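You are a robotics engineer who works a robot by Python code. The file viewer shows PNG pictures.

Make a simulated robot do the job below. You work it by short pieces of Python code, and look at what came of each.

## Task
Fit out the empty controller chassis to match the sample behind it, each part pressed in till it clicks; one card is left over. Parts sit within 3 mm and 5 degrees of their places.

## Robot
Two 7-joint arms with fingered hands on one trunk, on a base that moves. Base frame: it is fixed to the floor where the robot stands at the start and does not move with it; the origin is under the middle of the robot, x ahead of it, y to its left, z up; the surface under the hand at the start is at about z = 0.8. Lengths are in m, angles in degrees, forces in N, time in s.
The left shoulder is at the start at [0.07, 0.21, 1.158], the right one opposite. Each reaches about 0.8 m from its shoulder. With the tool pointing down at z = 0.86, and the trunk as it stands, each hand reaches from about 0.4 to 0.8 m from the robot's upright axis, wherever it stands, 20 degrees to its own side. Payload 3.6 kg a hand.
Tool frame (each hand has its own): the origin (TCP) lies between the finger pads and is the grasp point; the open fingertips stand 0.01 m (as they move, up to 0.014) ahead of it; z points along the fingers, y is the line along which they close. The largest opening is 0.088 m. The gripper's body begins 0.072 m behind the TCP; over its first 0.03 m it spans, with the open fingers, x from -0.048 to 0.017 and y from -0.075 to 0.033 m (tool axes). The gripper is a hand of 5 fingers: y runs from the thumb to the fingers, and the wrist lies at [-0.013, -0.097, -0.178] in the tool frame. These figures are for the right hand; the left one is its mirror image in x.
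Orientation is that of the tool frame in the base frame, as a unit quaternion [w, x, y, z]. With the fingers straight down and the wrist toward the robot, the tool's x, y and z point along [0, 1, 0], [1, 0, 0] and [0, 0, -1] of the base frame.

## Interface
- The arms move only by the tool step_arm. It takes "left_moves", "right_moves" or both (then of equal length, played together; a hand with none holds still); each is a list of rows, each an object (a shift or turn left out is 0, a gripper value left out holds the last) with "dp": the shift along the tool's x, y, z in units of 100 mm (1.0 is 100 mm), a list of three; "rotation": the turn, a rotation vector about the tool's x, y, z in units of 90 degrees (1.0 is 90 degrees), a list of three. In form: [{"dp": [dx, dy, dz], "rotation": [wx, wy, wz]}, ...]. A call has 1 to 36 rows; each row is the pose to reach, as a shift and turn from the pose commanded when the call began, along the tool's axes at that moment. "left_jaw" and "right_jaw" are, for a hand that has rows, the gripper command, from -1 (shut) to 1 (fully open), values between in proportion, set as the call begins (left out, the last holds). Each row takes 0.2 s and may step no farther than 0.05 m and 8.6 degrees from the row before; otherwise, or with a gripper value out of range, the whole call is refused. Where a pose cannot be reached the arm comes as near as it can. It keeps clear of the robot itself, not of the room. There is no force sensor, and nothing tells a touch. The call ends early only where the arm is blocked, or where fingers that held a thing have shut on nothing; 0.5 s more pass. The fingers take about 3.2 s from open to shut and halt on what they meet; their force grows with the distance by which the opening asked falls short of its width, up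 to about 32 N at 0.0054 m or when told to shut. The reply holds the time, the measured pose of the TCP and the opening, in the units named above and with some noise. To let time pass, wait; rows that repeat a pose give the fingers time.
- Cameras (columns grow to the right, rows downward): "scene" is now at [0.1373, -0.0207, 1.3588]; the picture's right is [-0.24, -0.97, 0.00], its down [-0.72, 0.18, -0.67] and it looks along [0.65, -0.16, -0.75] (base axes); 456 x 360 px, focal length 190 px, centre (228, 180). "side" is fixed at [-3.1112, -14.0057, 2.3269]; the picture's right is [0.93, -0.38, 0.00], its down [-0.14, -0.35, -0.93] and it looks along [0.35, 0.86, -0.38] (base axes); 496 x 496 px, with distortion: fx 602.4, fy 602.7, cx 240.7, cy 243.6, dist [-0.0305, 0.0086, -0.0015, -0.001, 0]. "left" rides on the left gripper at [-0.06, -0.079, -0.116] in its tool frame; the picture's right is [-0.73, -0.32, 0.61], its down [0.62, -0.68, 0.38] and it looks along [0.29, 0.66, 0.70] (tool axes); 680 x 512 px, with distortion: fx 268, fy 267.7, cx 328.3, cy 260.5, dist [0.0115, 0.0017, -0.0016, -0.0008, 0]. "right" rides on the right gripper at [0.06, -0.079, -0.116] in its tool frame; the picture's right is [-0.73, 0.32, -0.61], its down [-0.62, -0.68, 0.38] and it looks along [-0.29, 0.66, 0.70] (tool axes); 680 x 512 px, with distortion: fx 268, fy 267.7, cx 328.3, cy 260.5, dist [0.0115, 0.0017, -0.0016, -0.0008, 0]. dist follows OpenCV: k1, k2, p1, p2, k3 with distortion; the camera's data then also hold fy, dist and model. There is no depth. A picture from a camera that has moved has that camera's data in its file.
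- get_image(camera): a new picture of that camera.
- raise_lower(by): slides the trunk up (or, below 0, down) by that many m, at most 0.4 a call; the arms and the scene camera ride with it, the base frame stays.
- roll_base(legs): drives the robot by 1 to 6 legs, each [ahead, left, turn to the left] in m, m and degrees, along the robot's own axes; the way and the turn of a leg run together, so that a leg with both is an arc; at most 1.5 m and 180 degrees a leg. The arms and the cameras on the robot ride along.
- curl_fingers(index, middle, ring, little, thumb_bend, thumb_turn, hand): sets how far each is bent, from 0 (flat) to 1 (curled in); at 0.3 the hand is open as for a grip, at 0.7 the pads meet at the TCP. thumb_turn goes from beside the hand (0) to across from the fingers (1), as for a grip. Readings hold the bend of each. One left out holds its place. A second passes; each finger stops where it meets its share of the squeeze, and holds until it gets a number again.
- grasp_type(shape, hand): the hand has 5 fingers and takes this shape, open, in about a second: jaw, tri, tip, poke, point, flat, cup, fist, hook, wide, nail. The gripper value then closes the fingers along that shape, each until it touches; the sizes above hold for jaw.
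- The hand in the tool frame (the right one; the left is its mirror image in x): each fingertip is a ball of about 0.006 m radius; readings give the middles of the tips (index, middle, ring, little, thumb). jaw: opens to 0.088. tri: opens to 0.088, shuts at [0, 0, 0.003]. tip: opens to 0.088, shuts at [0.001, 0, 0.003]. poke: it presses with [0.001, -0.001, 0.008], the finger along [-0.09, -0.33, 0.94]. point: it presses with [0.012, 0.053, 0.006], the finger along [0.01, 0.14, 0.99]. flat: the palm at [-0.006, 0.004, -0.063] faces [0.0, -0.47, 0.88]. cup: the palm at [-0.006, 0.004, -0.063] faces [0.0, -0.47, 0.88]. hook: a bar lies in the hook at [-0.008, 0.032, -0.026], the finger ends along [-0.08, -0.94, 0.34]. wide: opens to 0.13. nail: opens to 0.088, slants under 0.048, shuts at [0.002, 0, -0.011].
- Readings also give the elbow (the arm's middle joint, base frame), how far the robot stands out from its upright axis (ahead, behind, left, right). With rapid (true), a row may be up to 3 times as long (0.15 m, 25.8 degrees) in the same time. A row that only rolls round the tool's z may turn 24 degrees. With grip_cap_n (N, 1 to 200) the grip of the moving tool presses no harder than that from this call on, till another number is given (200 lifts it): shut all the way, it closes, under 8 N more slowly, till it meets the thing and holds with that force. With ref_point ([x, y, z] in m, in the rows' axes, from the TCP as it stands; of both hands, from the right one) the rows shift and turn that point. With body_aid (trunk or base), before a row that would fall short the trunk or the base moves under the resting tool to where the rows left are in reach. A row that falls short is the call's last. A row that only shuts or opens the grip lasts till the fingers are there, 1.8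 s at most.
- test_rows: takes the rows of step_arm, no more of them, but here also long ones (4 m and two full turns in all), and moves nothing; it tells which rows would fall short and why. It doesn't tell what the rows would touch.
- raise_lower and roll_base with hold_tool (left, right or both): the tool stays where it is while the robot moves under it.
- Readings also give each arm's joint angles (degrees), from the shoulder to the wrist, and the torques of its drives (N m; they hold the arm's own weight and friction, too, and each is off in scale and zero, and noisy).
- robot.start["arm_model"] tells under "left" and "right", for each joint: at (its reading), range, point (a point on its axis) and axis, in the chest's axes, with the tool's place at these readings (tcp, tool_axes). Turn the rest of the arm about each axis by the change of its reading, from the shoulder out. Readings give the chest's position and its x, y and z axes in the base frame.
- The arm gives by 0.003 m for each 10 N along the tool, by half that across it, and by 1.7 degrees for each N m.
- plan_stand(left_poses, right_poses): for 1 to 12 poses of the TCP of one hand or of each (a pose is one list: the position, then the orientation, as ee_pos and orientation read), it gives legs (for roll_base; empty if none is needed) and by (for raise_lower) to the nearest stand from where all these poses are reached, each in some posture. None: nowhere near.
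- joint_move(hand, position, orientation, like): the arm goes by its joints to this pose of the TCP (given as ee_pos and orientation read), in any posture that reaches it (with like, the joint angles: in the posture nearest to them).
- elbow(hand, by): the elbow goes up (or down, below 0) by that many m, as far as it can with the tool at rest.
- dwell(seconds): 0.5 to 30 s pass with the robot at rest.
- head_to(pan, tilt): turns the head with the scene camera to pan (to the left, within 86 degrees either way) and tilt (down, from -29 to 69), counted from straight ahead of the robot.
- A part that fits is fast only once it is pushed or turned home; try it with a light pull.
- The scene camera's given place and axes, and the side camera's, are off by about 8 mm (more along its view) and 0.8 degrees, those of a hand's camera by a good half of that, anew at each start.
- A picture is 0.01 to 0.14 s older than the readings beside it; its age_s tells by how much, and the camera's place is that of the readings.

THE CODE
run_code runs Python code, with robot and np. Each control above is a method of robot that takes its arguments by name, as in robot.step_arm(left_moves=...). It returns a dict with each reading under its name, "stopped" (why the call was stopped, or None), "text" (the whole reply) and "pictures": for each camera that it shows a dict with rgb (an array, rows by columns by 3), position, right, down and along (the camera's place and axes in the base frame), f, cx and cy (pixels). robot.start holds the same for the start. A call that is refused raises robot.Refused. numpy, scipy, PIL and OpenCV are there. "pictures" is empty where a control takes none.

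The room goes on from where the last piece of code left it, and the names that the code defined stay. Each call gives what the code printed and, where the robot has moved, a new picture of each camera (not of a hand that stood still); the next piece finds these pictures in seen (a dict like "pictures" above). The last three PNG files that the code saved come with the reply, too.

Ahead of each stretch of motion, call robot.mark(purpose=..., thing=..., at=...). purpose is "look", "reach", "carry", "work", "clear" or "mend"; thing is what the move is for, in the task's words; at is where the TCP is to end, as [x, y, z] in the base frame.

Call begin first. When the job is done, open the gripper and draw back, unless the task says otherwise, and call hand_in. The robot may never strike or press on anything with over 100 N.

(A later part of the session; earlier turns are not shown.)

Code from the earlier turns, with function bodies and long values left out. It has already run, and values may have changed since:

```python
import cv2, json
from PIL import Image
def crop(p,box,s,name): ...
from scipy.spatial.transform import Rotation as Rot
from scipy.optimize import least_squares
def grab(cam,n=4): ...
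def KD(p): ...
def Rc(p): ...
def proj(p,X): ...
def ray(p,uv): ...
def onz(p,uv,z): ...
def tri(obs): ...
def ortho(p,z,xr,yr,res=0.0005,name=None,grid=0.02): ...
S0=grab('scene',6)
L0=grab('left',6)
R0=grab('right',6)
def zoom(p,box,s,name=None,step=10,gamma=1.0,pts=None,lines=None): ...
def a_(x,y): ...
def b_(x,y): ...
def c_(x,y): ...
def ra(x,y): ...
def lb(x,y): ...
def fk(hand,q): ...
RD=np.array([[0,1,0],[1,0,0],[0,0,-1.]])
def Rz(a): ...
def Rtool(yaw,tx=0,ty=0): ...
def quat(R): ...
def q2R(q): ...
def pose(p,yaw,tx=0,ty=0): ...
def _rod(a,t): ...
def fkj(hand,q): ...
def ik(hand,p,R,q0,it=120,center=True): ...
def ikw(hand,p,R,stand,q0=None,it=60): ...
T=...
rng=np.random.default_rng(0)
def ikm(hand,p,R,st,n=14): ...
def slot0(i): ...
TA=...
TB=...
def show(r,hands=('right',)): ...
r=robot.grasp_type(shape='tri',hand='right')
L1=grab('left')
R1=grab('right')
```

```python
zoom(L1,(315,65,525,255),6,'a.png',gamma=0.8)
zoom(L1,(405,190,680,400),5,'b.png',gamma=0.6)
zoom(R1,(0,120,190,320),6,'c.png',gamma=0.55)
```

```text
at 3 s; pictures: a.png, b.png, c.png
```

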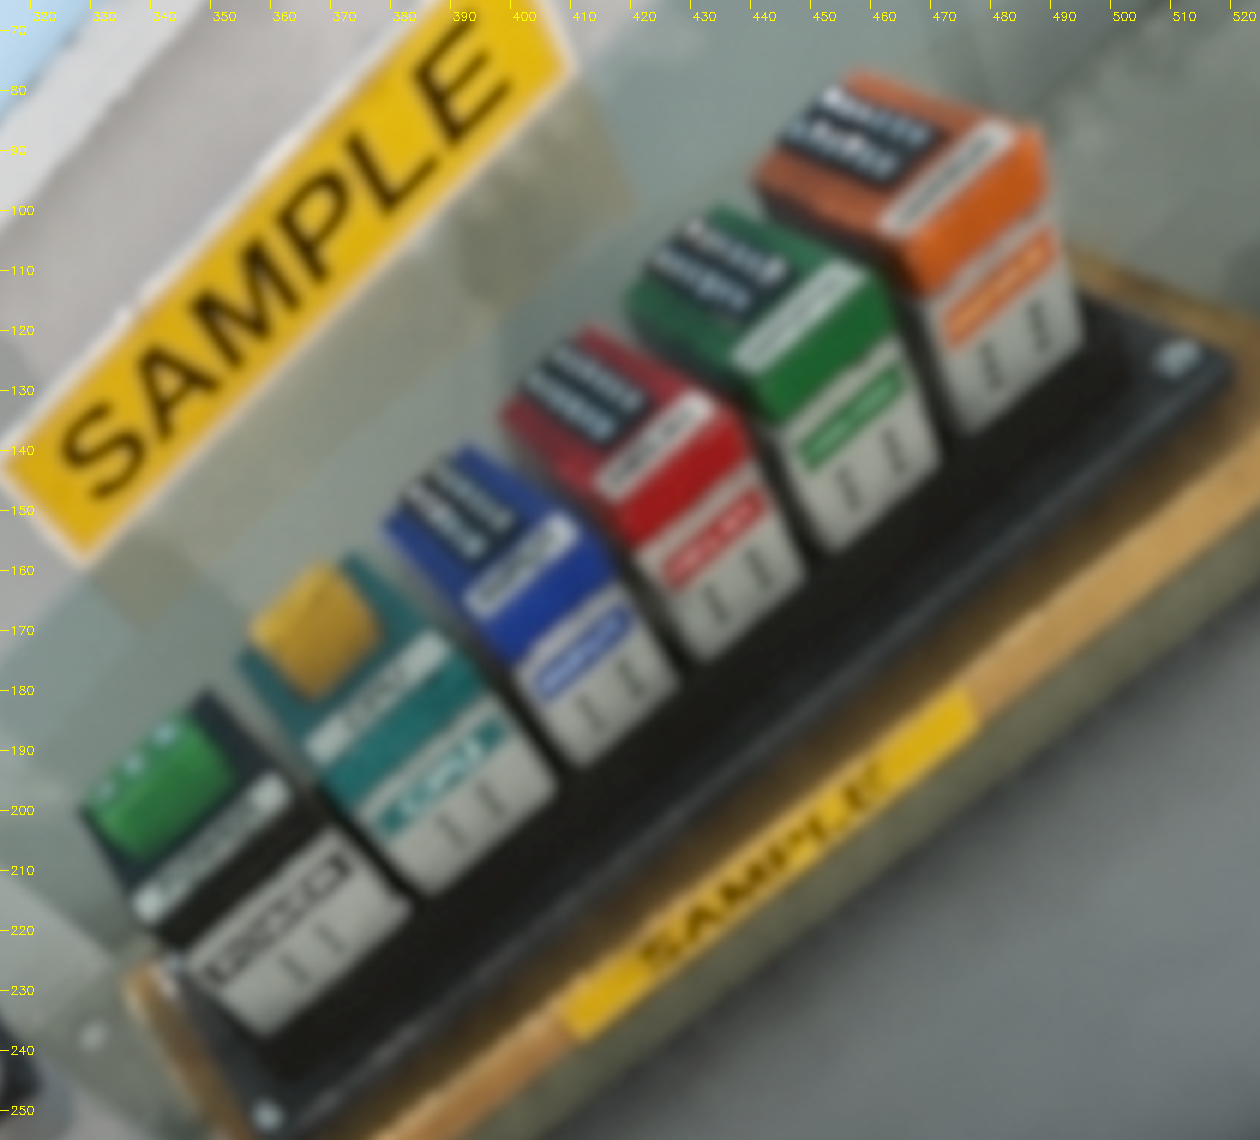

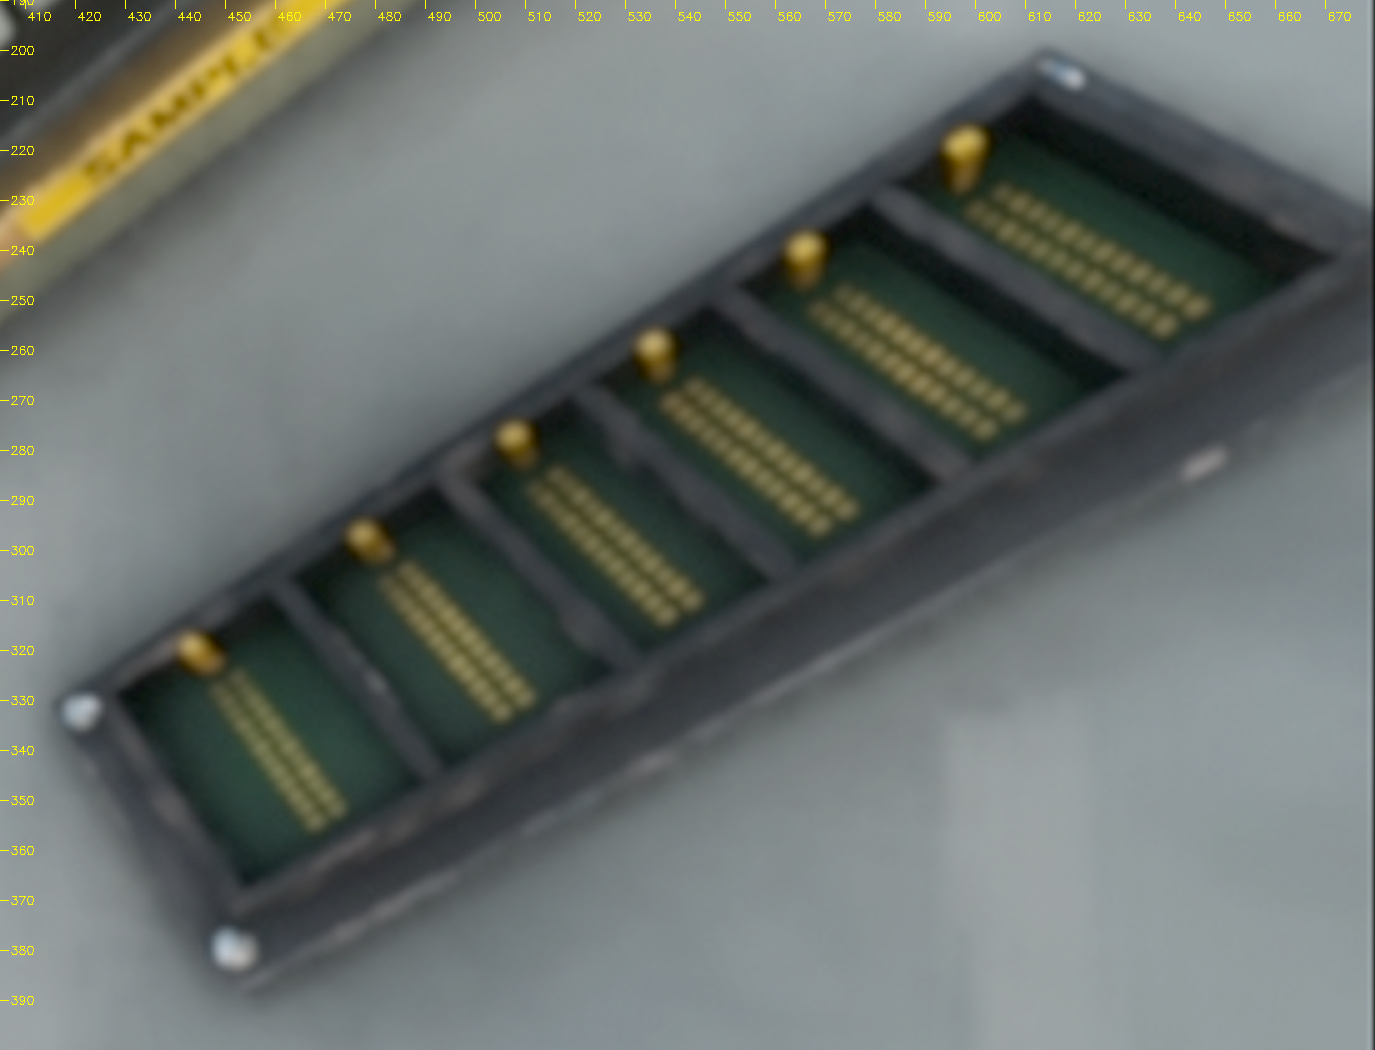

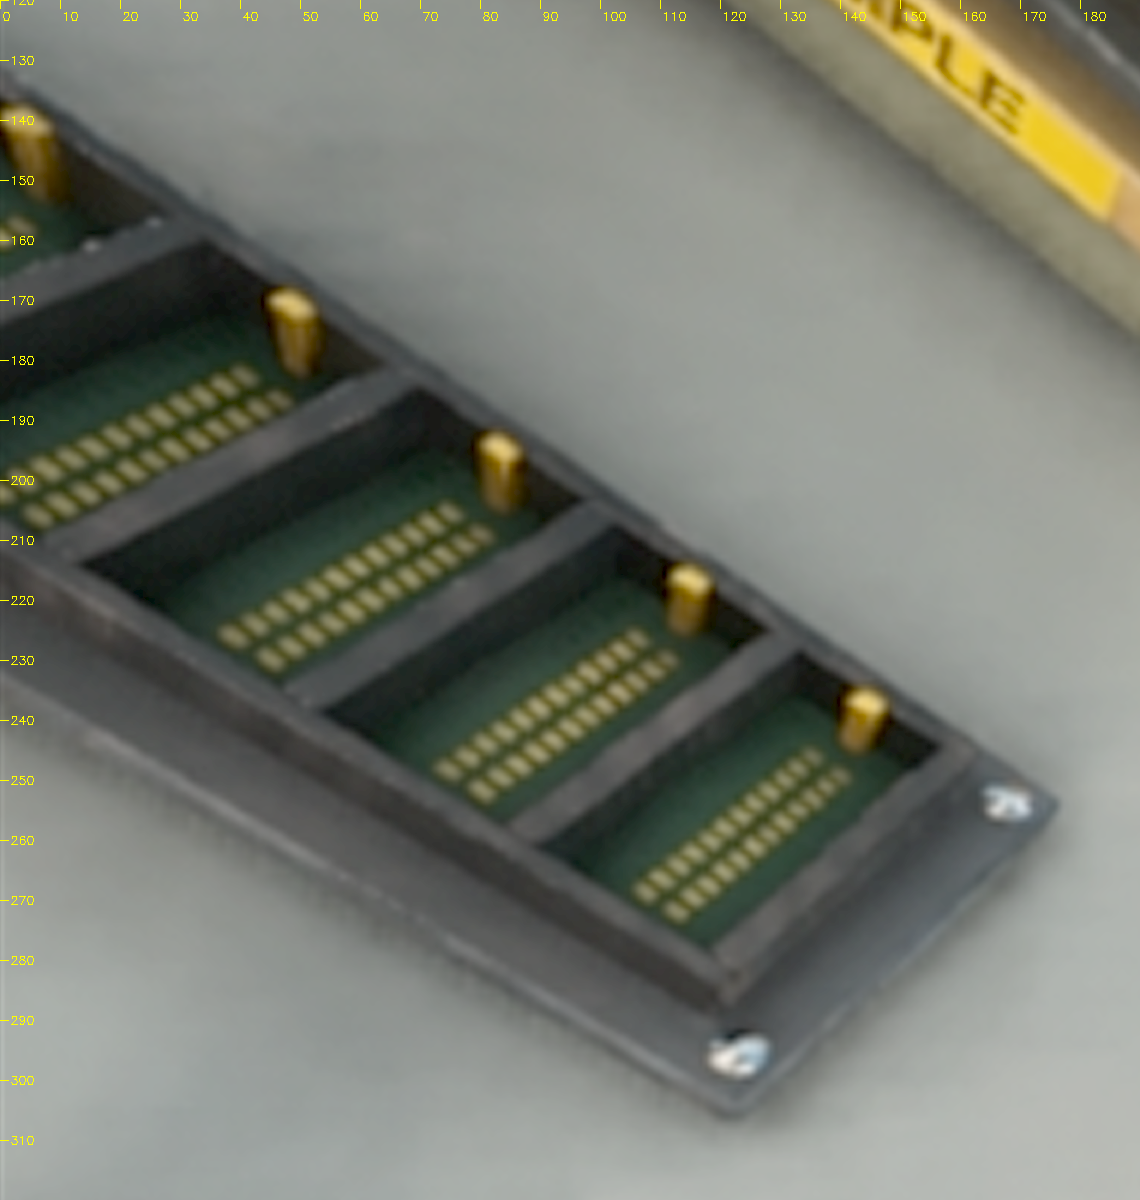

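```python
zoom(L0,(520,255,625,340),8,'a.png')
zoom(R0,(0,150,70,270),8,'b.png')
# nominal camera mounts
MC={'right':(np.array([0.06,-0.079,-0.116]),None),'left':(np.array([-0.06,-0.079,-0.116]),None)}
for h,p in (('right',R0),('left',L0)):
    MC[h]=(MC[h][0],q2R(robot.start[h+'_orientation']).T@Rc(p)); print(MC[h][1].T.round(4))
for h,p in (('right',R1),('left',L1)):
    print((q2R(r[h+'_orientation']).T@Rc(p)).T.round(4), q2R(r[h+'_orientation']).T@(p['position']-r[h+'_ee_pos']))
def vcam(h,pos,R):
    p=dict(R0); M=R@MC[h][1]; p['position']=np.array(pos)+R@MC[h][0]; p['right'],p['down'],p['along']=M.T; return p
stA=(0.1114,0.036,6.5,1.157)
for pos,y in [((.66,.42,.93),-30),((.68,.40,.93),-45),((.66,.37,.93),-60),((.70,.40,.93),-40),((.68,.38,.90),-50)]:
    c=vcam('left',pos,Rtool(y)); q,e,mg,P=ikw('left',pos,Rtool(y),stA,it=100)
    print(pos,y,c['position'].round(3),proj(c,[[*slot0(1),.83],[*slot0(1),.92],[*slot0(6),.83],[*slot0(6),.92]]).round().tolist(),round(e,4),round(mg))
```

```text
[[-0.7268  0.3243 -0.6055]
 [-0.6237 -0.6809  0.3839]
 [-0.2878  0.6567  0.6971]]
[[-0.726  -0.3236  0.6068]
 [ 0.6238 -0.6813  0.383 ]
 [ 0.2894  0.6566  0.6965]]
[[-0.7268  0.3233 -0.606 ]
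 [-0.6238 -0.6799  0.3855]
 [-0.2874  0.6582  0.6958]] [ 0.06103168 -0.07843924 -0.11706921]
[[-0.7266 -0.3254  0.6052]
 [ 0.6241 -0.6809  0.3832]
 [ 0.2874  0.6561  0.6978]] [-0.05942549 -0.08049538 -0.11738196]
(0.66, 0.42, 0.93) -30 [0.562 0.408 1.046] [[482.0, 150.0], [454.0, 60.0], [546.0, -24.0], [545.0, -162.0]] 0.0 31
(0.68, 0.4, 0.93) -45 [0.582 0.413 1.046] [[446.0, 172.0], [409.0, 96.0], [456.0, 32.0], [431.0, -61.0]] 0.0 25
(0.66, 0.37, 0.93) -60 [0.569 0.408 1.046] [[387.0, 212.0], [337.0, 156.0], [371.0, 98.0], [333.0, 37.0]] 0.0 21
(0.7, 0.4, 0.93) -40 [0.601 0.405 1.046] [[486.0, 168.0], [459.0, 79.0], [508.0, 7.0], [495.0, -110.0]] 0.0 26
(0.68, 0.38, 0.9) -50 [0.583 0.402 1.016] [[417.0, 173.0], [366.0, 89.0], [419.0, 35.0], [384.0, -59.0]] 0.0 26
at 3 s; pictures: a.png, b.png
```

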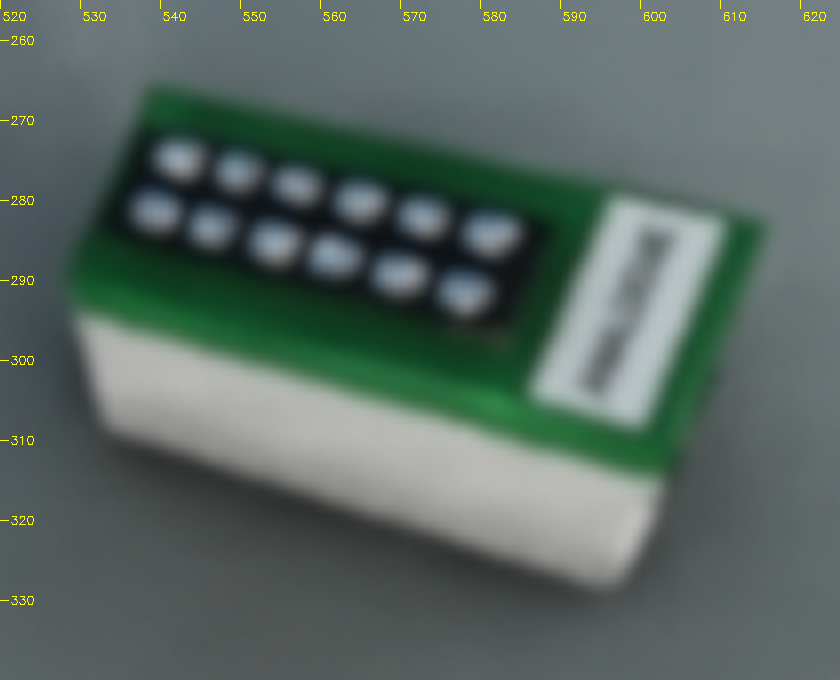

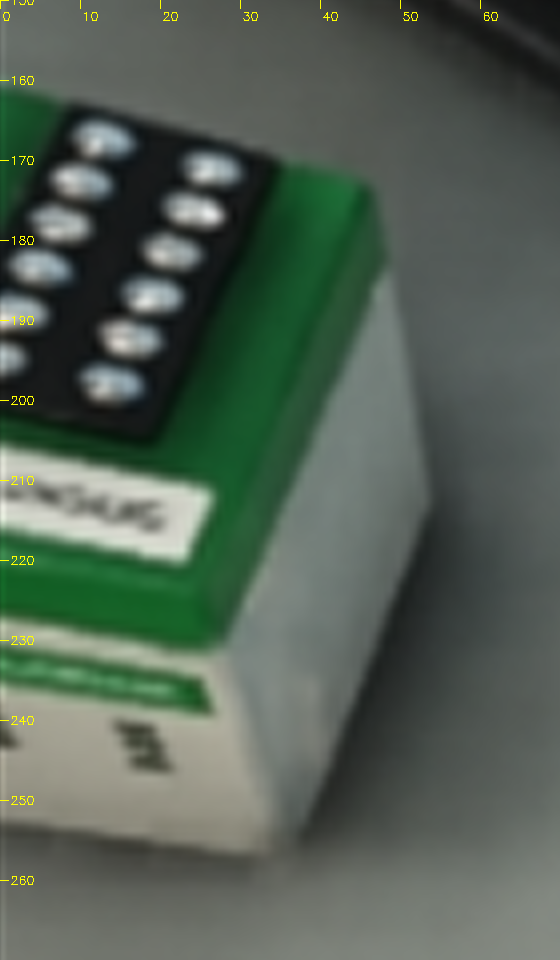

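```python
la=lambda x,y:(520+x/8,255+y/8); rb=lambda x,y:(x/8,150+y/8)
g1=tri([(L0,la(180,160)),(R0,rb(212,169))])[0]; g2=tri([(L0,la(492,233)),(R0,rb(112,385))])[0]; g3=tri([(L0,la(156,212)),(R0,rb(104,139))])[0]
print(g1,g2,g3,np.degrees(np.arctan2(*(g1-g2)[1::-1])))
gt=onz(L0,[la(148,85),la(768,222),la(672,440),la(68,272)],0.875);print(gt,gt.mean(0))
# nominal mount rotation, mirror-averaged
Mx=np.diag([-1,1,1.])
Ms=[q2R(robot.start['right_orientation']).T@Rc(R0),q2R(r['right_orientation']).T@Rc(R1),Mx@q2R(robot.start['left_orientation']).T@Rc(L0)@Mx,Mx@q2R(r['left_orientation']).T@Rc(L1)@Mx]
Mr=Rot.from_matrix(Ms).mean().as_matrix(); MC['right']=(MC['right'][0],Mr); MC['left']=(MC['left'][0],Mx@Mr@Mx)
def tcp_of(p,h='right'):
    R=Rc(p)@MC[h][1].T; return p['position']-R@MC[h][0],R
def eul(R): return Rot.from_matrix(R@RD.T).as_euler('xyz',degrees=True)
CMD={'right':tcp_of(R1),'left':tcp_of(L1,'left')}
print({h:(CMD[h][0].round(4),eul(CMD[h][1]).round(2)) for h in CMD})
from scipy.spatial.transform import Slerp
def path(h,wps,n=None,v=0.03,w=6.0,blend=0.03):
    P=[CMD[h][0]]+[np.array(a[0],float) for a in wps]; Rs=[CMD[h][1]]+[a[1] for a in wps]
    seg=[max(np.linalg.norm(P[i+1]-P[i])/v,np.degrees(Rot.from_matrix(Rs[i].T@Rs[i+1]).magnitude())/w,1e-6) for i in range(len(wps))]
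    s=np.r_[0,np.cumsum(seg)]
    if n is None: n=max(1,int(np.ceil(s[-1]*1.1))+(1 if s[-1]>1.5 else 0))
    u=np.arange(1,n+1)/n; u=0.55*u+0.45*(3*u**2-2*u**3); t=np.minimum(u*s[-1],s[-1])
    sl=Slerp(s,Rot.from_matrix(Rs)); P=np.array(P); out=[]
    for x in t:
        b=min(blend/v,x,s[-1]-x); xs=np.linspace(x-b,x+b,9)
        out.append((np.array([np.interp(xs,s,P[:,k]).mean() for k in range(3)]),sl(x).as_matrix()))
    return out
def rows(h,poses):
    p0,Q=CMD[h]
    return [dict(dp=(Q.T@(p-p0)*10).tolist(),rotation=(Rot.from_matrix(Q.T@R).as_rotvec()/(np.pi/2)).tolist()) for p,R in poses]
LOG=[]
def run(right=None,left=None,jaw=None,quiet=False,**kw):
    global last
    if right is not None: kw['right_moves']=rows('right',right)
    if left is not None: kw['left_moves']=rows('left',left)
    if jaw is not None: kw['right_jaw']=jaw
    r=robot.step_arm(**kw); last=r
    for h,ps in (('right',right),('left',left)):
        if ps is None: continue
        CMD[h]=ps[-1]
        pc=r['pictures'].get(h) or robot.get_image(camera=h)['pictures'][h]
        p,R=tcp_of(pc,h); r[h+'_tcp']=(p,R)
        LOG.append((h,ps[-1],(p,R),{k:v for k,v in r.items() if k!='pictures'}))
        if not quiet: print(h,'t',r['time_s'],'tcp',p.round(4),eul(R).round(2),'err mm',((p-ps[-1][0])*1000).round(1),'read',r[h+'_ee_pos'],'w',r[h+'_width'],'q',np.round(r[h+'_joint angles']).tolist())
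    if r['stopped']: print('STOPPED',r['stopped'],r['text'][:400])
    return r
robot.mark(purpose='reach',thing='green analogue card',at=[0.56,0.013,0.93])
pr=path('right',[((0.56,0.013,0.93),Rtool(33))],n=14); pl=path('left',[((0.70,0.40,0.96),Rtool(-65))],n=14)
print(robot.test_rows(right_moves=rows('right',pr),left_moves=rows('left',pl))['text'])
```

```text
[0.57697105 0.02156641 0.8786189 ] [0.55137198 0.00591441 0.87867474] [0.57290496 0.02822798 0.87912394] 31.442804325965376
[[ 0.58720309  0.01649466  0.875     ]
 [ 0.53828969 -0.01316231  0.875     ]
 [ 0.52437353  0.01068819  0.875     ]
 [ 0.57269165  0.04009786  0.875     ]] [0.55563949 0.0135296  0.875     ]
{'right': (array([ 0.6621, -0.117 ,  1.0697]), array([0.04, 0.06, 6.5 ])), 'left': (array([0.6446, 0.249 , 1.099 ]), array([0.07, 0.16, 6.62]))}
every row is in reach
left fingertips at the last pose, as now bent (base frame): [[0.716, 0.355, 0.957], [0.729, 0.36, 0.956], [0.741, 0.365, 0.959], [0.752, 0.373, 0.975], [0.678, 0.446, 0.958]]
right fingertips at the last pose, as now bent (base frame): [[0.595, 0.046, 0.927], [0.604, 0.035, 0.926], [0.565, -0.007, 0.971], [0.568, -0.017, 0.975], [0.516, -0.014, 0.928]]
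at 3 s; pictures: scene, side
```

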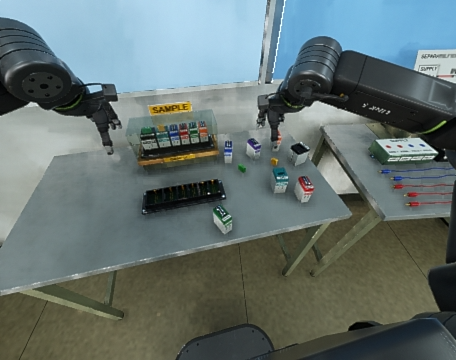

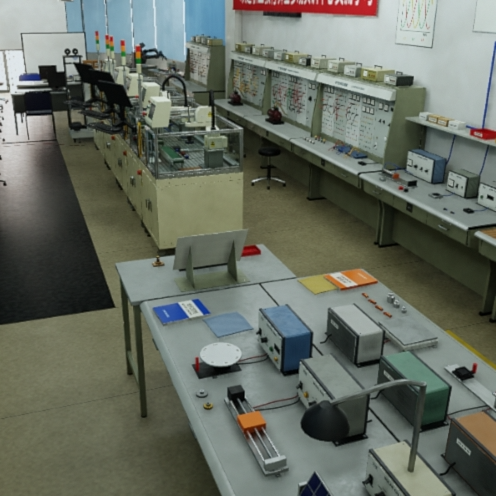

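```python
robot.mark(purpose='reach',thing='green analogue card',at=[0.556,0.0135,0.925])
pr=path('right',[((0.556,0.0135,0.925),Rtool(31.4))],n=14)
r=run(pr,pl); print(r['text'])
S2=grab('scene');L2=grab('left');R2=grab('right')
print(tcp_of(R2)[0],eul(tcp_of(R2)[1]))
```

```text
right t 6.9 tcp [0.5544 0.0136 0.9263] [-0.24  0.13 31.35] err mm [-1.6  0.1  1.3] read [0.5543, 0.0133, 0.9238] w 0.0865 q [91.0, 46.0, -102.0, 131.0, -133.0, 66.0, -108.0]
left t 6.9 tcp [0.7003 0.4008 0.9585] [-2.000e-02 -2.000e-01 -6.478e+01] err mm [ 0.3  0.8 -1.5] read [0.6987, 0.4006, 0.959] w 0.0876 q [86.0, 44.0, -86.0, 52.0, 121.0, -74.0, -69.0]
time_s: 6.9
left_ee_pos: [0.6987, 0.4006, 0.959]
left_orientation: [0.002, 0.976, 0.217, 0.0]
left_width: 0.0876
left_shape: jaw
left_bend: [0.3, 0.3, 0.3, 0.3, 0.3, 0.97]
left_fingertips: [[-0.0048, 0.0482, 0.0018], [0.0086, 0.0496, 0.0029], [0.023, 0.0502, 0.0003], [0.0361, 0.0474, -0.0155], [-0.0005, -0.0498, 0.0002]]
left_joint angles: [86.2, 43.7, -86.0, 51.5, 121.4, -73.9, -69.0]
left_joint torques: [14.97, 0.7, 4.9, -0.45, 0.66, 0.43, -0.14]
left_elbow: [0.3752, 0.4703, 1.1429]
right_ee_pos: [0.5543, 0.0133, 0.9238]
right_orientation: [0.001, 0.489, 0.872, -0.002]
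right_width: 0.0865
right_shape: tri
right_bend: [0.31, 0.3, 0.95, 0.96, 0.3, 0.97]
right_fingertips: [[0.0081, 0.0487, 0.002], [-0.0063, 0.0495, 0.0027], [-0.0216, -0.0063, -0.046], [-0.0309, -0.007, -0.0521], [-0.0001, -0.0505, 0.0013]]
right_joint angles: [90.6, 45.7, -102.2, 131.4, -133.0, 65.9, -108.2]
right_joint torques: [11.48, 0.2, 4.71, 1.08, -0.47, 0.01, 0.0]
right_elbow: [0.4596, -0.3356, 1.1515]
left joints allow a turn about the tool's z of: [10.0, -160.0]
right joints allow a turn about the tool's z of: [150.0, -40.0]
trunk travel left (down, up): [-0.693, 0.247]
robot x, y, heading: [0.1114, 0.036, 6.3]
stands out: [0.683, 0.267, 0.471, 0.477]
chest position: [0.1149, 0.0372, 1.1573]
chest axes: [[0.9936, 0.1131, -0.0031], [-0.1131, 0.9936, -0.0005], [0.003, 0.0008, 1.0]]
head pan, tilt: [-13.7, 48.1]
[0.5544016  0.01361457 0.92626547] [-0.23566691  0.13244237 31.3501891 ]
at 7 s; pictures: scene, right, left, side
```

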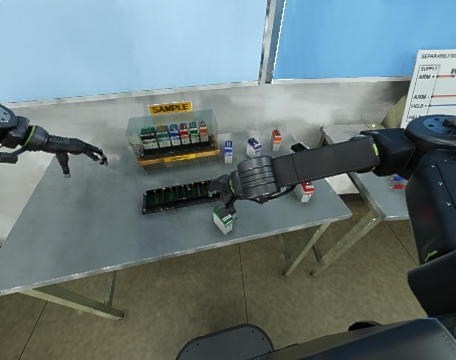

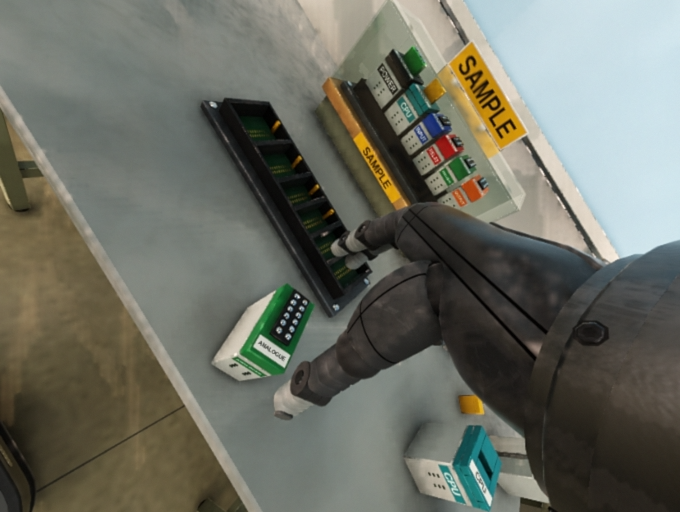

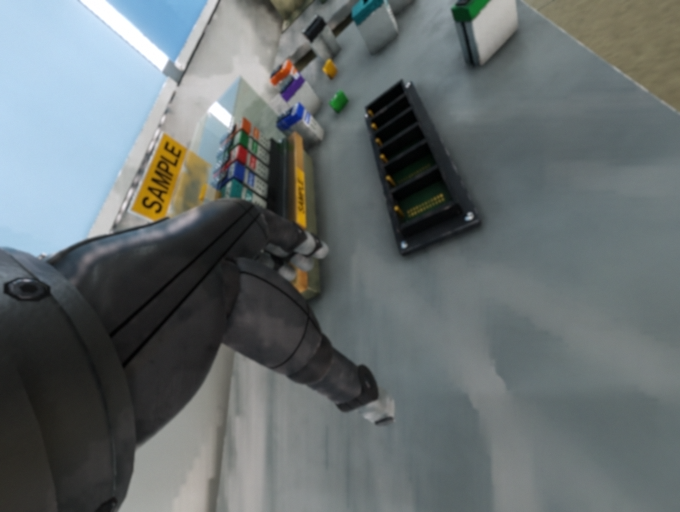

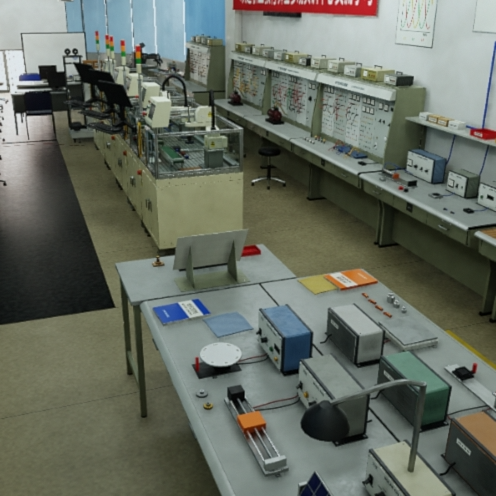

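```python
zoom(R2,(195,90,380,325),5,'a.png',gamma=0.55)
zoom(R2,(205,275,320,390),9,'b.png')
zoom(L2,(325,0,530,260),5,'c.png',gamma=0.55)
```

```text
at 7 s; pictures: a.png, b.png, c.png
```

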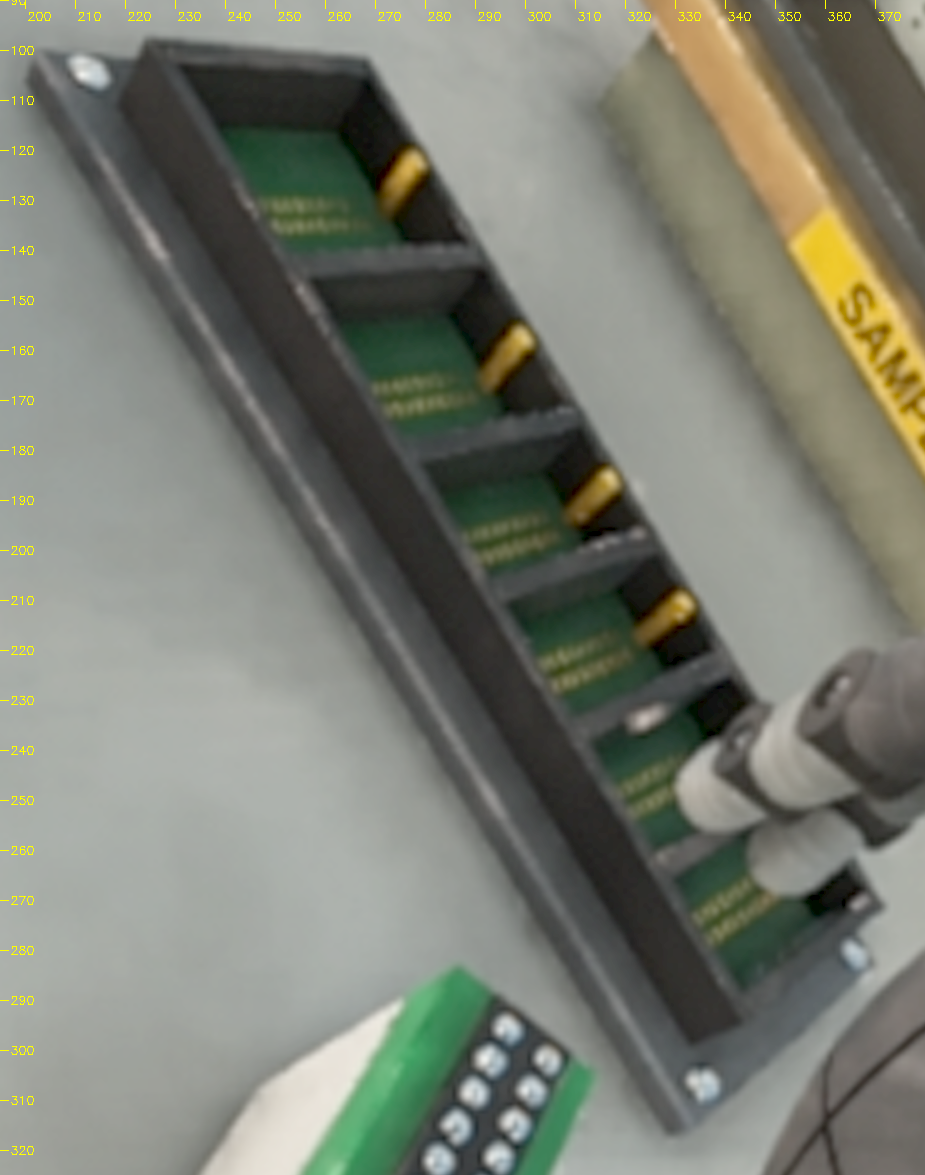

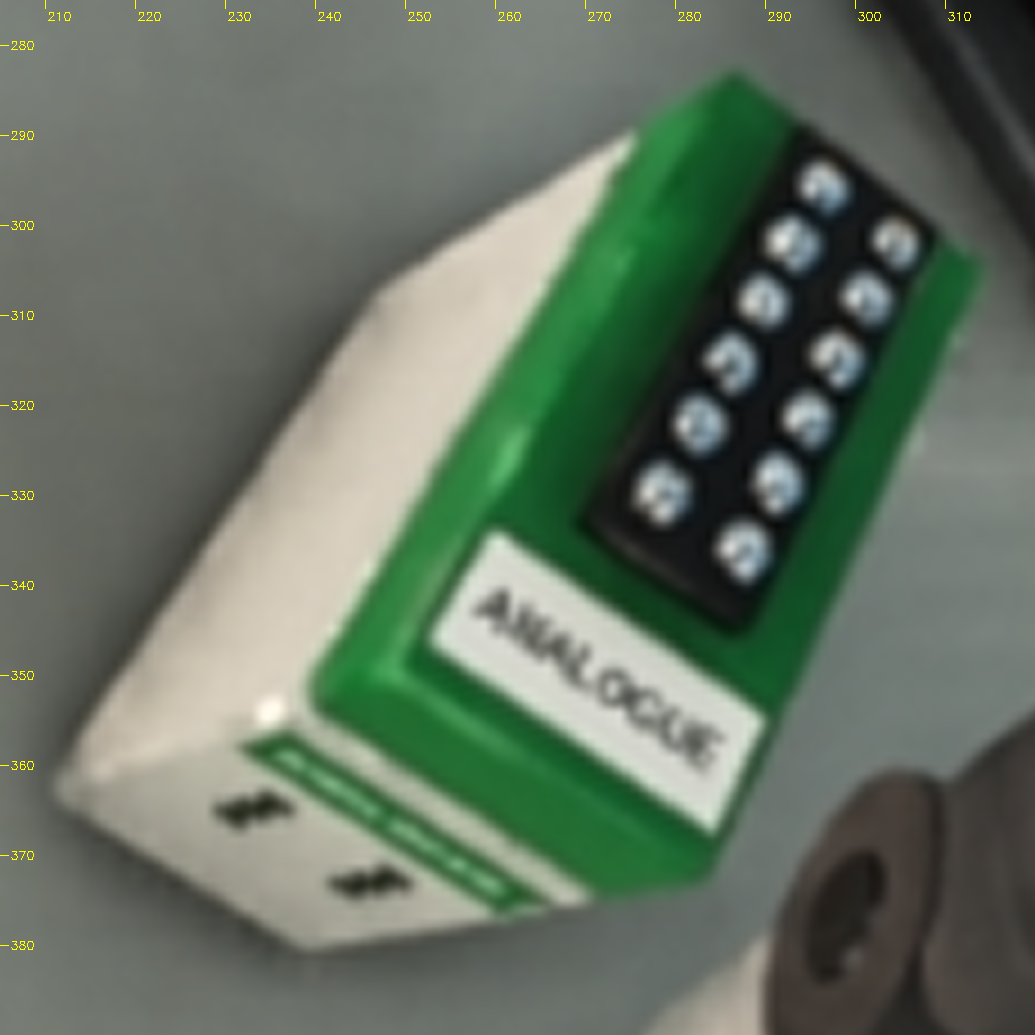

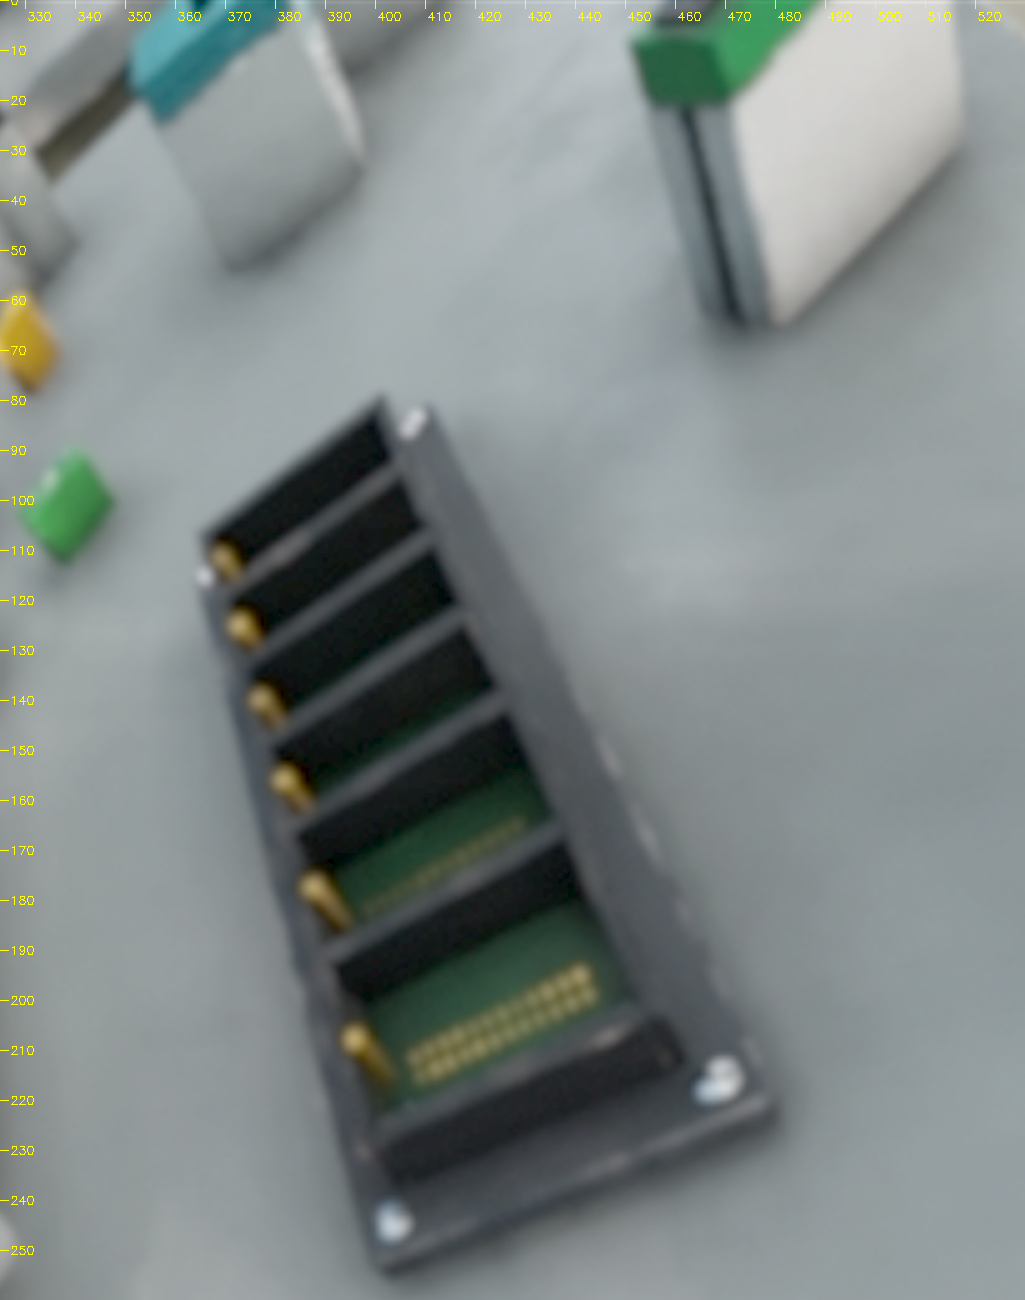

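```python
V={'R0':R0,'R1':R1,'R2':R2,'L0':L0,'L1':L1,'L2':L2}
OBS=[]
def add(v,x0,y0,s,d,sig=0.4):
    for k,(x,y) in d.items(): OBS.append((v,k,np.array([x0+x/s,y0+y/s]),sig))
add('R0',0,20,5,{'sBR':(793,680),'sFR':(624,817),'p6':(679,568),'p5':(533,467),'p4':(375,357),'p3':(200,234)})
add('L0',335,195,6,{'sBR':(794,101),'sFR':(1028,248),'sBL':(64,771),'sFL':(184,972),'p6':(711,160),'p5':(597,264),'p4':(492,362),'p3':(390,458),'p2':(277,564),'p1':(141,688)})
add('L1',405,190,5,{'sBL':(81,711),'sFL':(234,948),'p6':(965,142),'p5':(805,246),'p4':(654,344),'p3':(513,435),'p2':(364,534),'p1':(193,646),
  'c6BL':(979,213),'c6BR':(1004,194),'c6FL':(1166,327),'c6FR':(1198,306),'c5BL':(820,312),'c5BR':(846,295),'c5FL':(985,430),'c5FR':(1014,411),'c4BL':(671,404),'c4BR':(696,388),'c4FL':(820,526),'c4FR':(847,509),'c3BL':(537,491),'c3BR':(559,476)})
add('R1',0,120,6,{'sBR':(1007,803),'sFR':(739,1055),'p6':(868,701),'p5':(690,577),'p4':(499,445),'p3':(290,301),'p2':(27,118),
  'c6BL':(812,756),'c6BR':(840,775),'c6FL':(646,892),'c6FR':(677,912),'c5BL':(637,638),'c5BR':(667,659),'c5FL':(447,770),'c5FR':(482,792),'c4BL':(450,512),'c4BR':(482,534),'c4FL':(231,637),'c4FR':(270,661),'c3BL':(244,375),'c3BR':(279,399)})
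add('R2',195,90,5,{'sFL':(89,72),'sFR':(703,1084),'sBR':(854,953),'p1':(415,160),'p2':(522,336),'p3':(609,479),'p4':(684,603)})
add('L2',325,0,5,{'sFL':(719,1081),'sBL':(393,1222),'sFR':(413,422),'p1':(354,1038),'p2':(314,886),'p3':(285,778),'p4':(261,699),'p5':(240,624),'p6':(222,556)})
add('L0',520,255,8,{'gR1':(180,160),'gR2':(238,172),'gR3':(297,185),'gR4':(361,201),'gR5':(423,217),'gR6':(492,233),'gL1':(156,212),'gL2':(212,227),'gL3':(275,243),'gL4':(335,256),'gL5':(400,274),'gL6':(466,293),'glBL':(528,396),'glBR':(611,192),'glFL':(644,429),'glFR':(726,219)})
add('R0',0,150,8,{'gR1':(212,169),'gR2':(194,210),'gR3':(173,252),'gR4':(153,296),'gR5':(131,340),'gR6':(112,385),'gL1':(104,139),'gL2':(82,181),'gL3':(61,224),'gL4':(41,268),'glBR':(215,492),'glFR':(187,564)})
add('R2',205,275,9,{'gR1':(896,243),'gR2':(868,298),'gR3':(838,358),'gR4':(808,419),'gR5':(778,484),'gR6':(744,551),'gL1':(823,187),'gL2':(793,243),'gL3':(764,301),'gL4':(731,363),'gL5':(700,425),'gL6':(662,493),'glBL':(496,528),'glBR':(768,716),'glFL':(426,643),'glFR':(714,838)})
CAL={'R':np.zeros(6),'L':np.zeros(6),'S':np.zeros(6)}
def corr(p,c):
    q=dict(p);M=Rc(p);q['position']=p['position']+M@c[:3];M=M@Rot.from_rotvec(c[3:]).as_matrix();q['right'],q['down'],q['along']=M.T;return q
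def ba(sp=0.0006,sr=0.08):
    names=sorted({o[1] for o in OBS}); vs=list(V)
    X0=np.array([tri([(V[v],uv) for v,k,uv,s in OBS if k==n])[0] for n in names])
    by={v:([names.index(o[1]) for o in OBS if o[0]==v],np.array([o[2] for o in OBS if o[0]==v]),np.array([o[3] for o in OBS if o[0]==v])) for v in vs}
    def f(x):
        c={'R':x[:6],'L':x[6:12]}; d=x[12:12+6*len(vs)].reshape(-1,6); X=x[12+6*len(vs):].reshape(-1,3); out=[]
        for i,v in enumerate(vs):
            out.append(((proj(corr(V[v],c[v[0]]+d[i]),X[by[v][0]])-by[v][1])/by[v][2][:,None]).ravel())
        out.append((d/np.r_[[sp]*3,[np.radians(sr)]*3]).ravel()); out.append((x[:12].reshape(2,6)/np.r_[[.003]*3,[np.radians(.35)]*3]).ravel())
        return np.concatenate(out)
    s=least_squares(f,np.r_[np.zeros(12+6*len(vs)),X0.ravel()],loss='soft_l1',x_scale=0.001); x=s.x
    sd=np.sqrt(np.diag(np.linalg.inv(s.jac.T@s.jac)))
    k=np.r_[[1000]*3,[57.3]*3]
    print('cost',s.cost,len(s.fun)); print('R',(x[:6]*k).round(2),(sd[:6]*k).round(2)); print('L',(x[6:12]*k).round(2),(sd[6:12]*k).round(2))
    print((x[12:12+6*len(vs)].reshape(-1,6)*k).round(2))
    CAL['R']=x[:6];CAL['L']=x[6:12]
    return dict(zip(names,x[12+6*len(vs):].reshape(-1,3))),dict(zip(vs,x[12:12+6*len(vs)].reshape(-1,6)))
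np.set_printoptions(suppress=True,linewidth=160)
PT,DV=ba(0.00005,0.005)
PT,DV=ba()
for k,v in PT.items(): print(k,v.round(4))
```

```text
cost 68.31455079295176 286
R [-1.89 -2.44 -3.42 -0.57  0.44  0.19] [1.97 1.48 2.25 0.14 0.13 0.06]
L [-2.09  1.5   2.22  0.44 -0.06  0.06] [2.18 1.44 2.34 0.13 0.2  0.13]
[[ 0.01 -0.07  0.    0.    0.    0.  ]
 [-0.02  0.47 -0.01 -0.   -0.   -0.  ]
 [ 0.   -0.01  0.    0.    0.    0.  ]
 [ 0.04 -0.02 -0.02  0.    0.   -0.  ]
 [-0.04  0.01  0.02 -0.   -0.    0.  ]
 [-0.    0.    0.   -0.   -0.    0.  ]]
cost 21.70834566016981 286
R [-2.98  0.95 -2.86 -0.16  0.61  0.09] [2.07 1.83 2.19 0.22 0.18 0.15]
L [-2.23  0.84  0.83  0.25  0.01  0.11] [2.2  1.68 2.27 0.17 0.22 0.19]
[[-0.01 -0.75  0.4   0.01  0.01  0.01]
 [-0.14  0.57 -0.17 -0.03 -0.03 -0.08]
 [ 0.06  0.09 -0.28  0.01  0.04  0.07]
 [ 0.21 -0.44 -0.27  0.05  0.05 -0.03]
 [-0.42  0.29  0.19 -0.04 -0.07  0.  ]
 [ 0.07  0.13  0.1  -0.    0.01  0.04]]
c3BL [0.707  0.1479 0.8106]
c3BR [0.7076 0.1417 0.8108]
c4BL [0.7115 0.1115 0.8101]
c4BR [0.7119 0.1051 0.8107]
c4FL [0.6711 0.1068 0.8103]
c4FR [0.6719 0.1004 0.8103]
c5BL [0.715  0.0746 0.8111]
c5BR [0.7156 0.0684 0.8113]
c5FL [0.6752 0.0701 0.8102]
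c5FR [0.6761 0.0638 0.8104]
c6BL [0.7189 0.0379 0.8112]
c6BR [0.72   0.0319 0.811 ]
c6FL [0.6793 0.0333 0.8103]
c6FR [0.68   0.0271 0.8109]
gL1 [0.5745 0.0287 0.8769]
gL2 [0.5693 0.0258 0.8768]
gL3 [0.564  0.0225 0.877 ]
gL4 [0.559  0.0194 0.8768]
gL5 [0.5536 0.0164 0.8774]
gL6 [0.5484 0.0133 0.8768]
gR1 [0.5785 0.0218 0.8769]
gR2 [0.5735 0.0188 0.8768]
gR3 [0.5683 0.0157 0.8768]
gR4 [0.563  0.0125 0.8768]
gR5 [0.5578 0.0095 0.8769]
gR6 [0.5526 0.0063 0.8768]
glBL [0.5368 0.0169 0.8736]
glBR [ 0.5503 -0.0057  0.8734]
glFL [0.5282 0.0122 0.8739]
glFR [ 0.5422 -0.0108  0.8732]
p1 [0.7043 0.2406 0.8311]
p2 [0.7102 0.1881 0.8309]
p3 [0.7147 0.1456 0.8313]
p4 [0.719 0.109 0.831]
p5 [0.7229 0.0725 0.8317]
p6 [0.7271 0.0359 0.8315]
sBL [0.7081 0.2812 0.8131]
sBR [0.7387 0.0077 0.811 ]
sFL [0.6368 0.2727 0.8119]
sFR [ 0.6671 -0.0008  0.811 ]
at 7 s; pictures: none, as the robot has not moved
```

```python
def CV(v): return corr(V[v],CAL[v[0]]+DV.get(v,np.zeros(6)))
def rect(p,O,ex,ey,xr,yr,res=0.0001,gamma=1,grid=0.005):
    # image: columns along ex, rows along -ey
    xs=np.arange(xr[0],xr[1],res); ys=np.arange(yr[1],yr[0],-res); X,Y=np.meshgrid(xs,ys)
    W=np.array(O)+X.reshape(-1,1)*np.array(ex)+Y.reshape(-1,1)*np.array(ey); uv=proj(p,W).astype(np.float32)
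    im=cv2.remap(p['rgb'],uv[:,0].reshape(X.shape),uv[:,1].reshape(X.shape),cv2.INTER_CUBIC)
    im=(255*(im/255.)**gamma).astype(np.uint8); ov=im.copy()
    for x in np.arange(np.ceil(xr[0]/grid)*grid,xr[1],grid):
        c=int(round((x-xr[0])/res)); cv2.line(ov,(c,0),(c,im.shape[0]),(255,255,0),1)
    for y in np.arange(np.ceil(yr[0]/grid)*grid,yr[1],grid):
        c=int(round((yr[1]-y)/res)); cv2.line(ov,(0,c),(im.shape[1],c),(255,255,0),1)
    im=cv2.addWeighted(im,.8,ov,.2,0)
    for x in np.arange(np.ceil(xr[0]/grid)*grid,xr[1],grid):
        cv2.putText(im,'%d'%round(x*1000),(int((x-xr[0])/res)+1,10),0,.35,(255,255,0),1)
    for y in np.arange(np.ceil(yr[0]/grid)*grid,yr[1],grid):
        cv2.putText(im,'%d'%round(y*1000),(1,int((yr[1]-y)/res)-1),0,.35,(255,255,0),1)
    return im
def proj(p,X):
    X=np.atleast_2d(np.array(X,float)); Xc=(X-p['position'])@Rc(p); x=Xc[:,0]/Xc[:,2]; y=Xc[:,1]/Xc[:,2]
    k1,k2,p1,p2,k3=p.get('dist',np.zeros(5)); r2=x*x+y*y; d=1+k1*r2+k2*r2*r2
    return np.c_[p['f']*(x*d+2*p1*x*y+p2*(r2+2*x*x))+p['cx'],p.get('fy',p['f'])*(y*d+p1*(r2+2*y*y)+2*p2*x*y)+p['cy']]
def sv(n,*ims): Image.fromarray(np.hstack(ims)).save(n)
CY=6.38; A=Rz(CY)
c5=np.mean([PT[k] for k in PT if k[:2]=='c5'],0); c5[2]=0.8315
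sv('a.png',*[rect(CV(v),c5,-A[:,1],A[:,0],(-.025,.025),(-.042,.042),gamma=.5) for v in ('R1','L1','R0')])
gs=np.mean([PT[k] for k in PT if k[:2] in('gL','gR')],0); d=PT['gL1']+PT['gR1']-PT['gL6']-PT['gR6']; gy=np.degrees(np.arctan2(d[1],d[0])); G=Rz(gy)
gc=gs-0.008*G[:,0]; gc[2]=0.8735; print(gc,gy)
for k in PT:
    if k[0]=='g': print(k,(G.T@(PT[k]-gc)*1000).round(1))
sv('b.png',*[rect(CV(v),gc,-G[:,1],G[:,0],(-.025,.025),(-.04,.04)) for v in ('R2','L0','R0')])
sv('c.png',*[rect(CV(v),gc+G[:,1]*0.015,-G[:,0],G[:,2],(-.035,.035),(-.085,.01)) for v in ('R2','L2')])
```

```text
[0.55667488 0.01346008 0.8735    ] 30.818413530402093
gL1 [23.1  4.   3.4]
gL2 [17.2  4.1  3.3]
gL3 [10.9  4.   3.5]
gL4 [5.  3.9 3.3]
gL5 [-1.1  4.1  3.9]
gL6 [-7.2  4.1  3.3]
gR1 [23.1 -4.   3.4]
gR2 [17.1 -4.1  3.3]
gR3 [11.1 -4.   3.3]
gR4 [ 4.9 -4.   3.3]
gR5 [-1.1 -4.   3.4]
gR6 [-7.2 -4.1  3.3]
glBL [-15.3  13.2   0.1]
glBR [-15.3 -13.2  -0.1]
glFL [-25.1  13.5   0.4]
glFR [-24.9 -13.4  -0.3]
at 7 s; pictures: a.png, b.png, c.png
```

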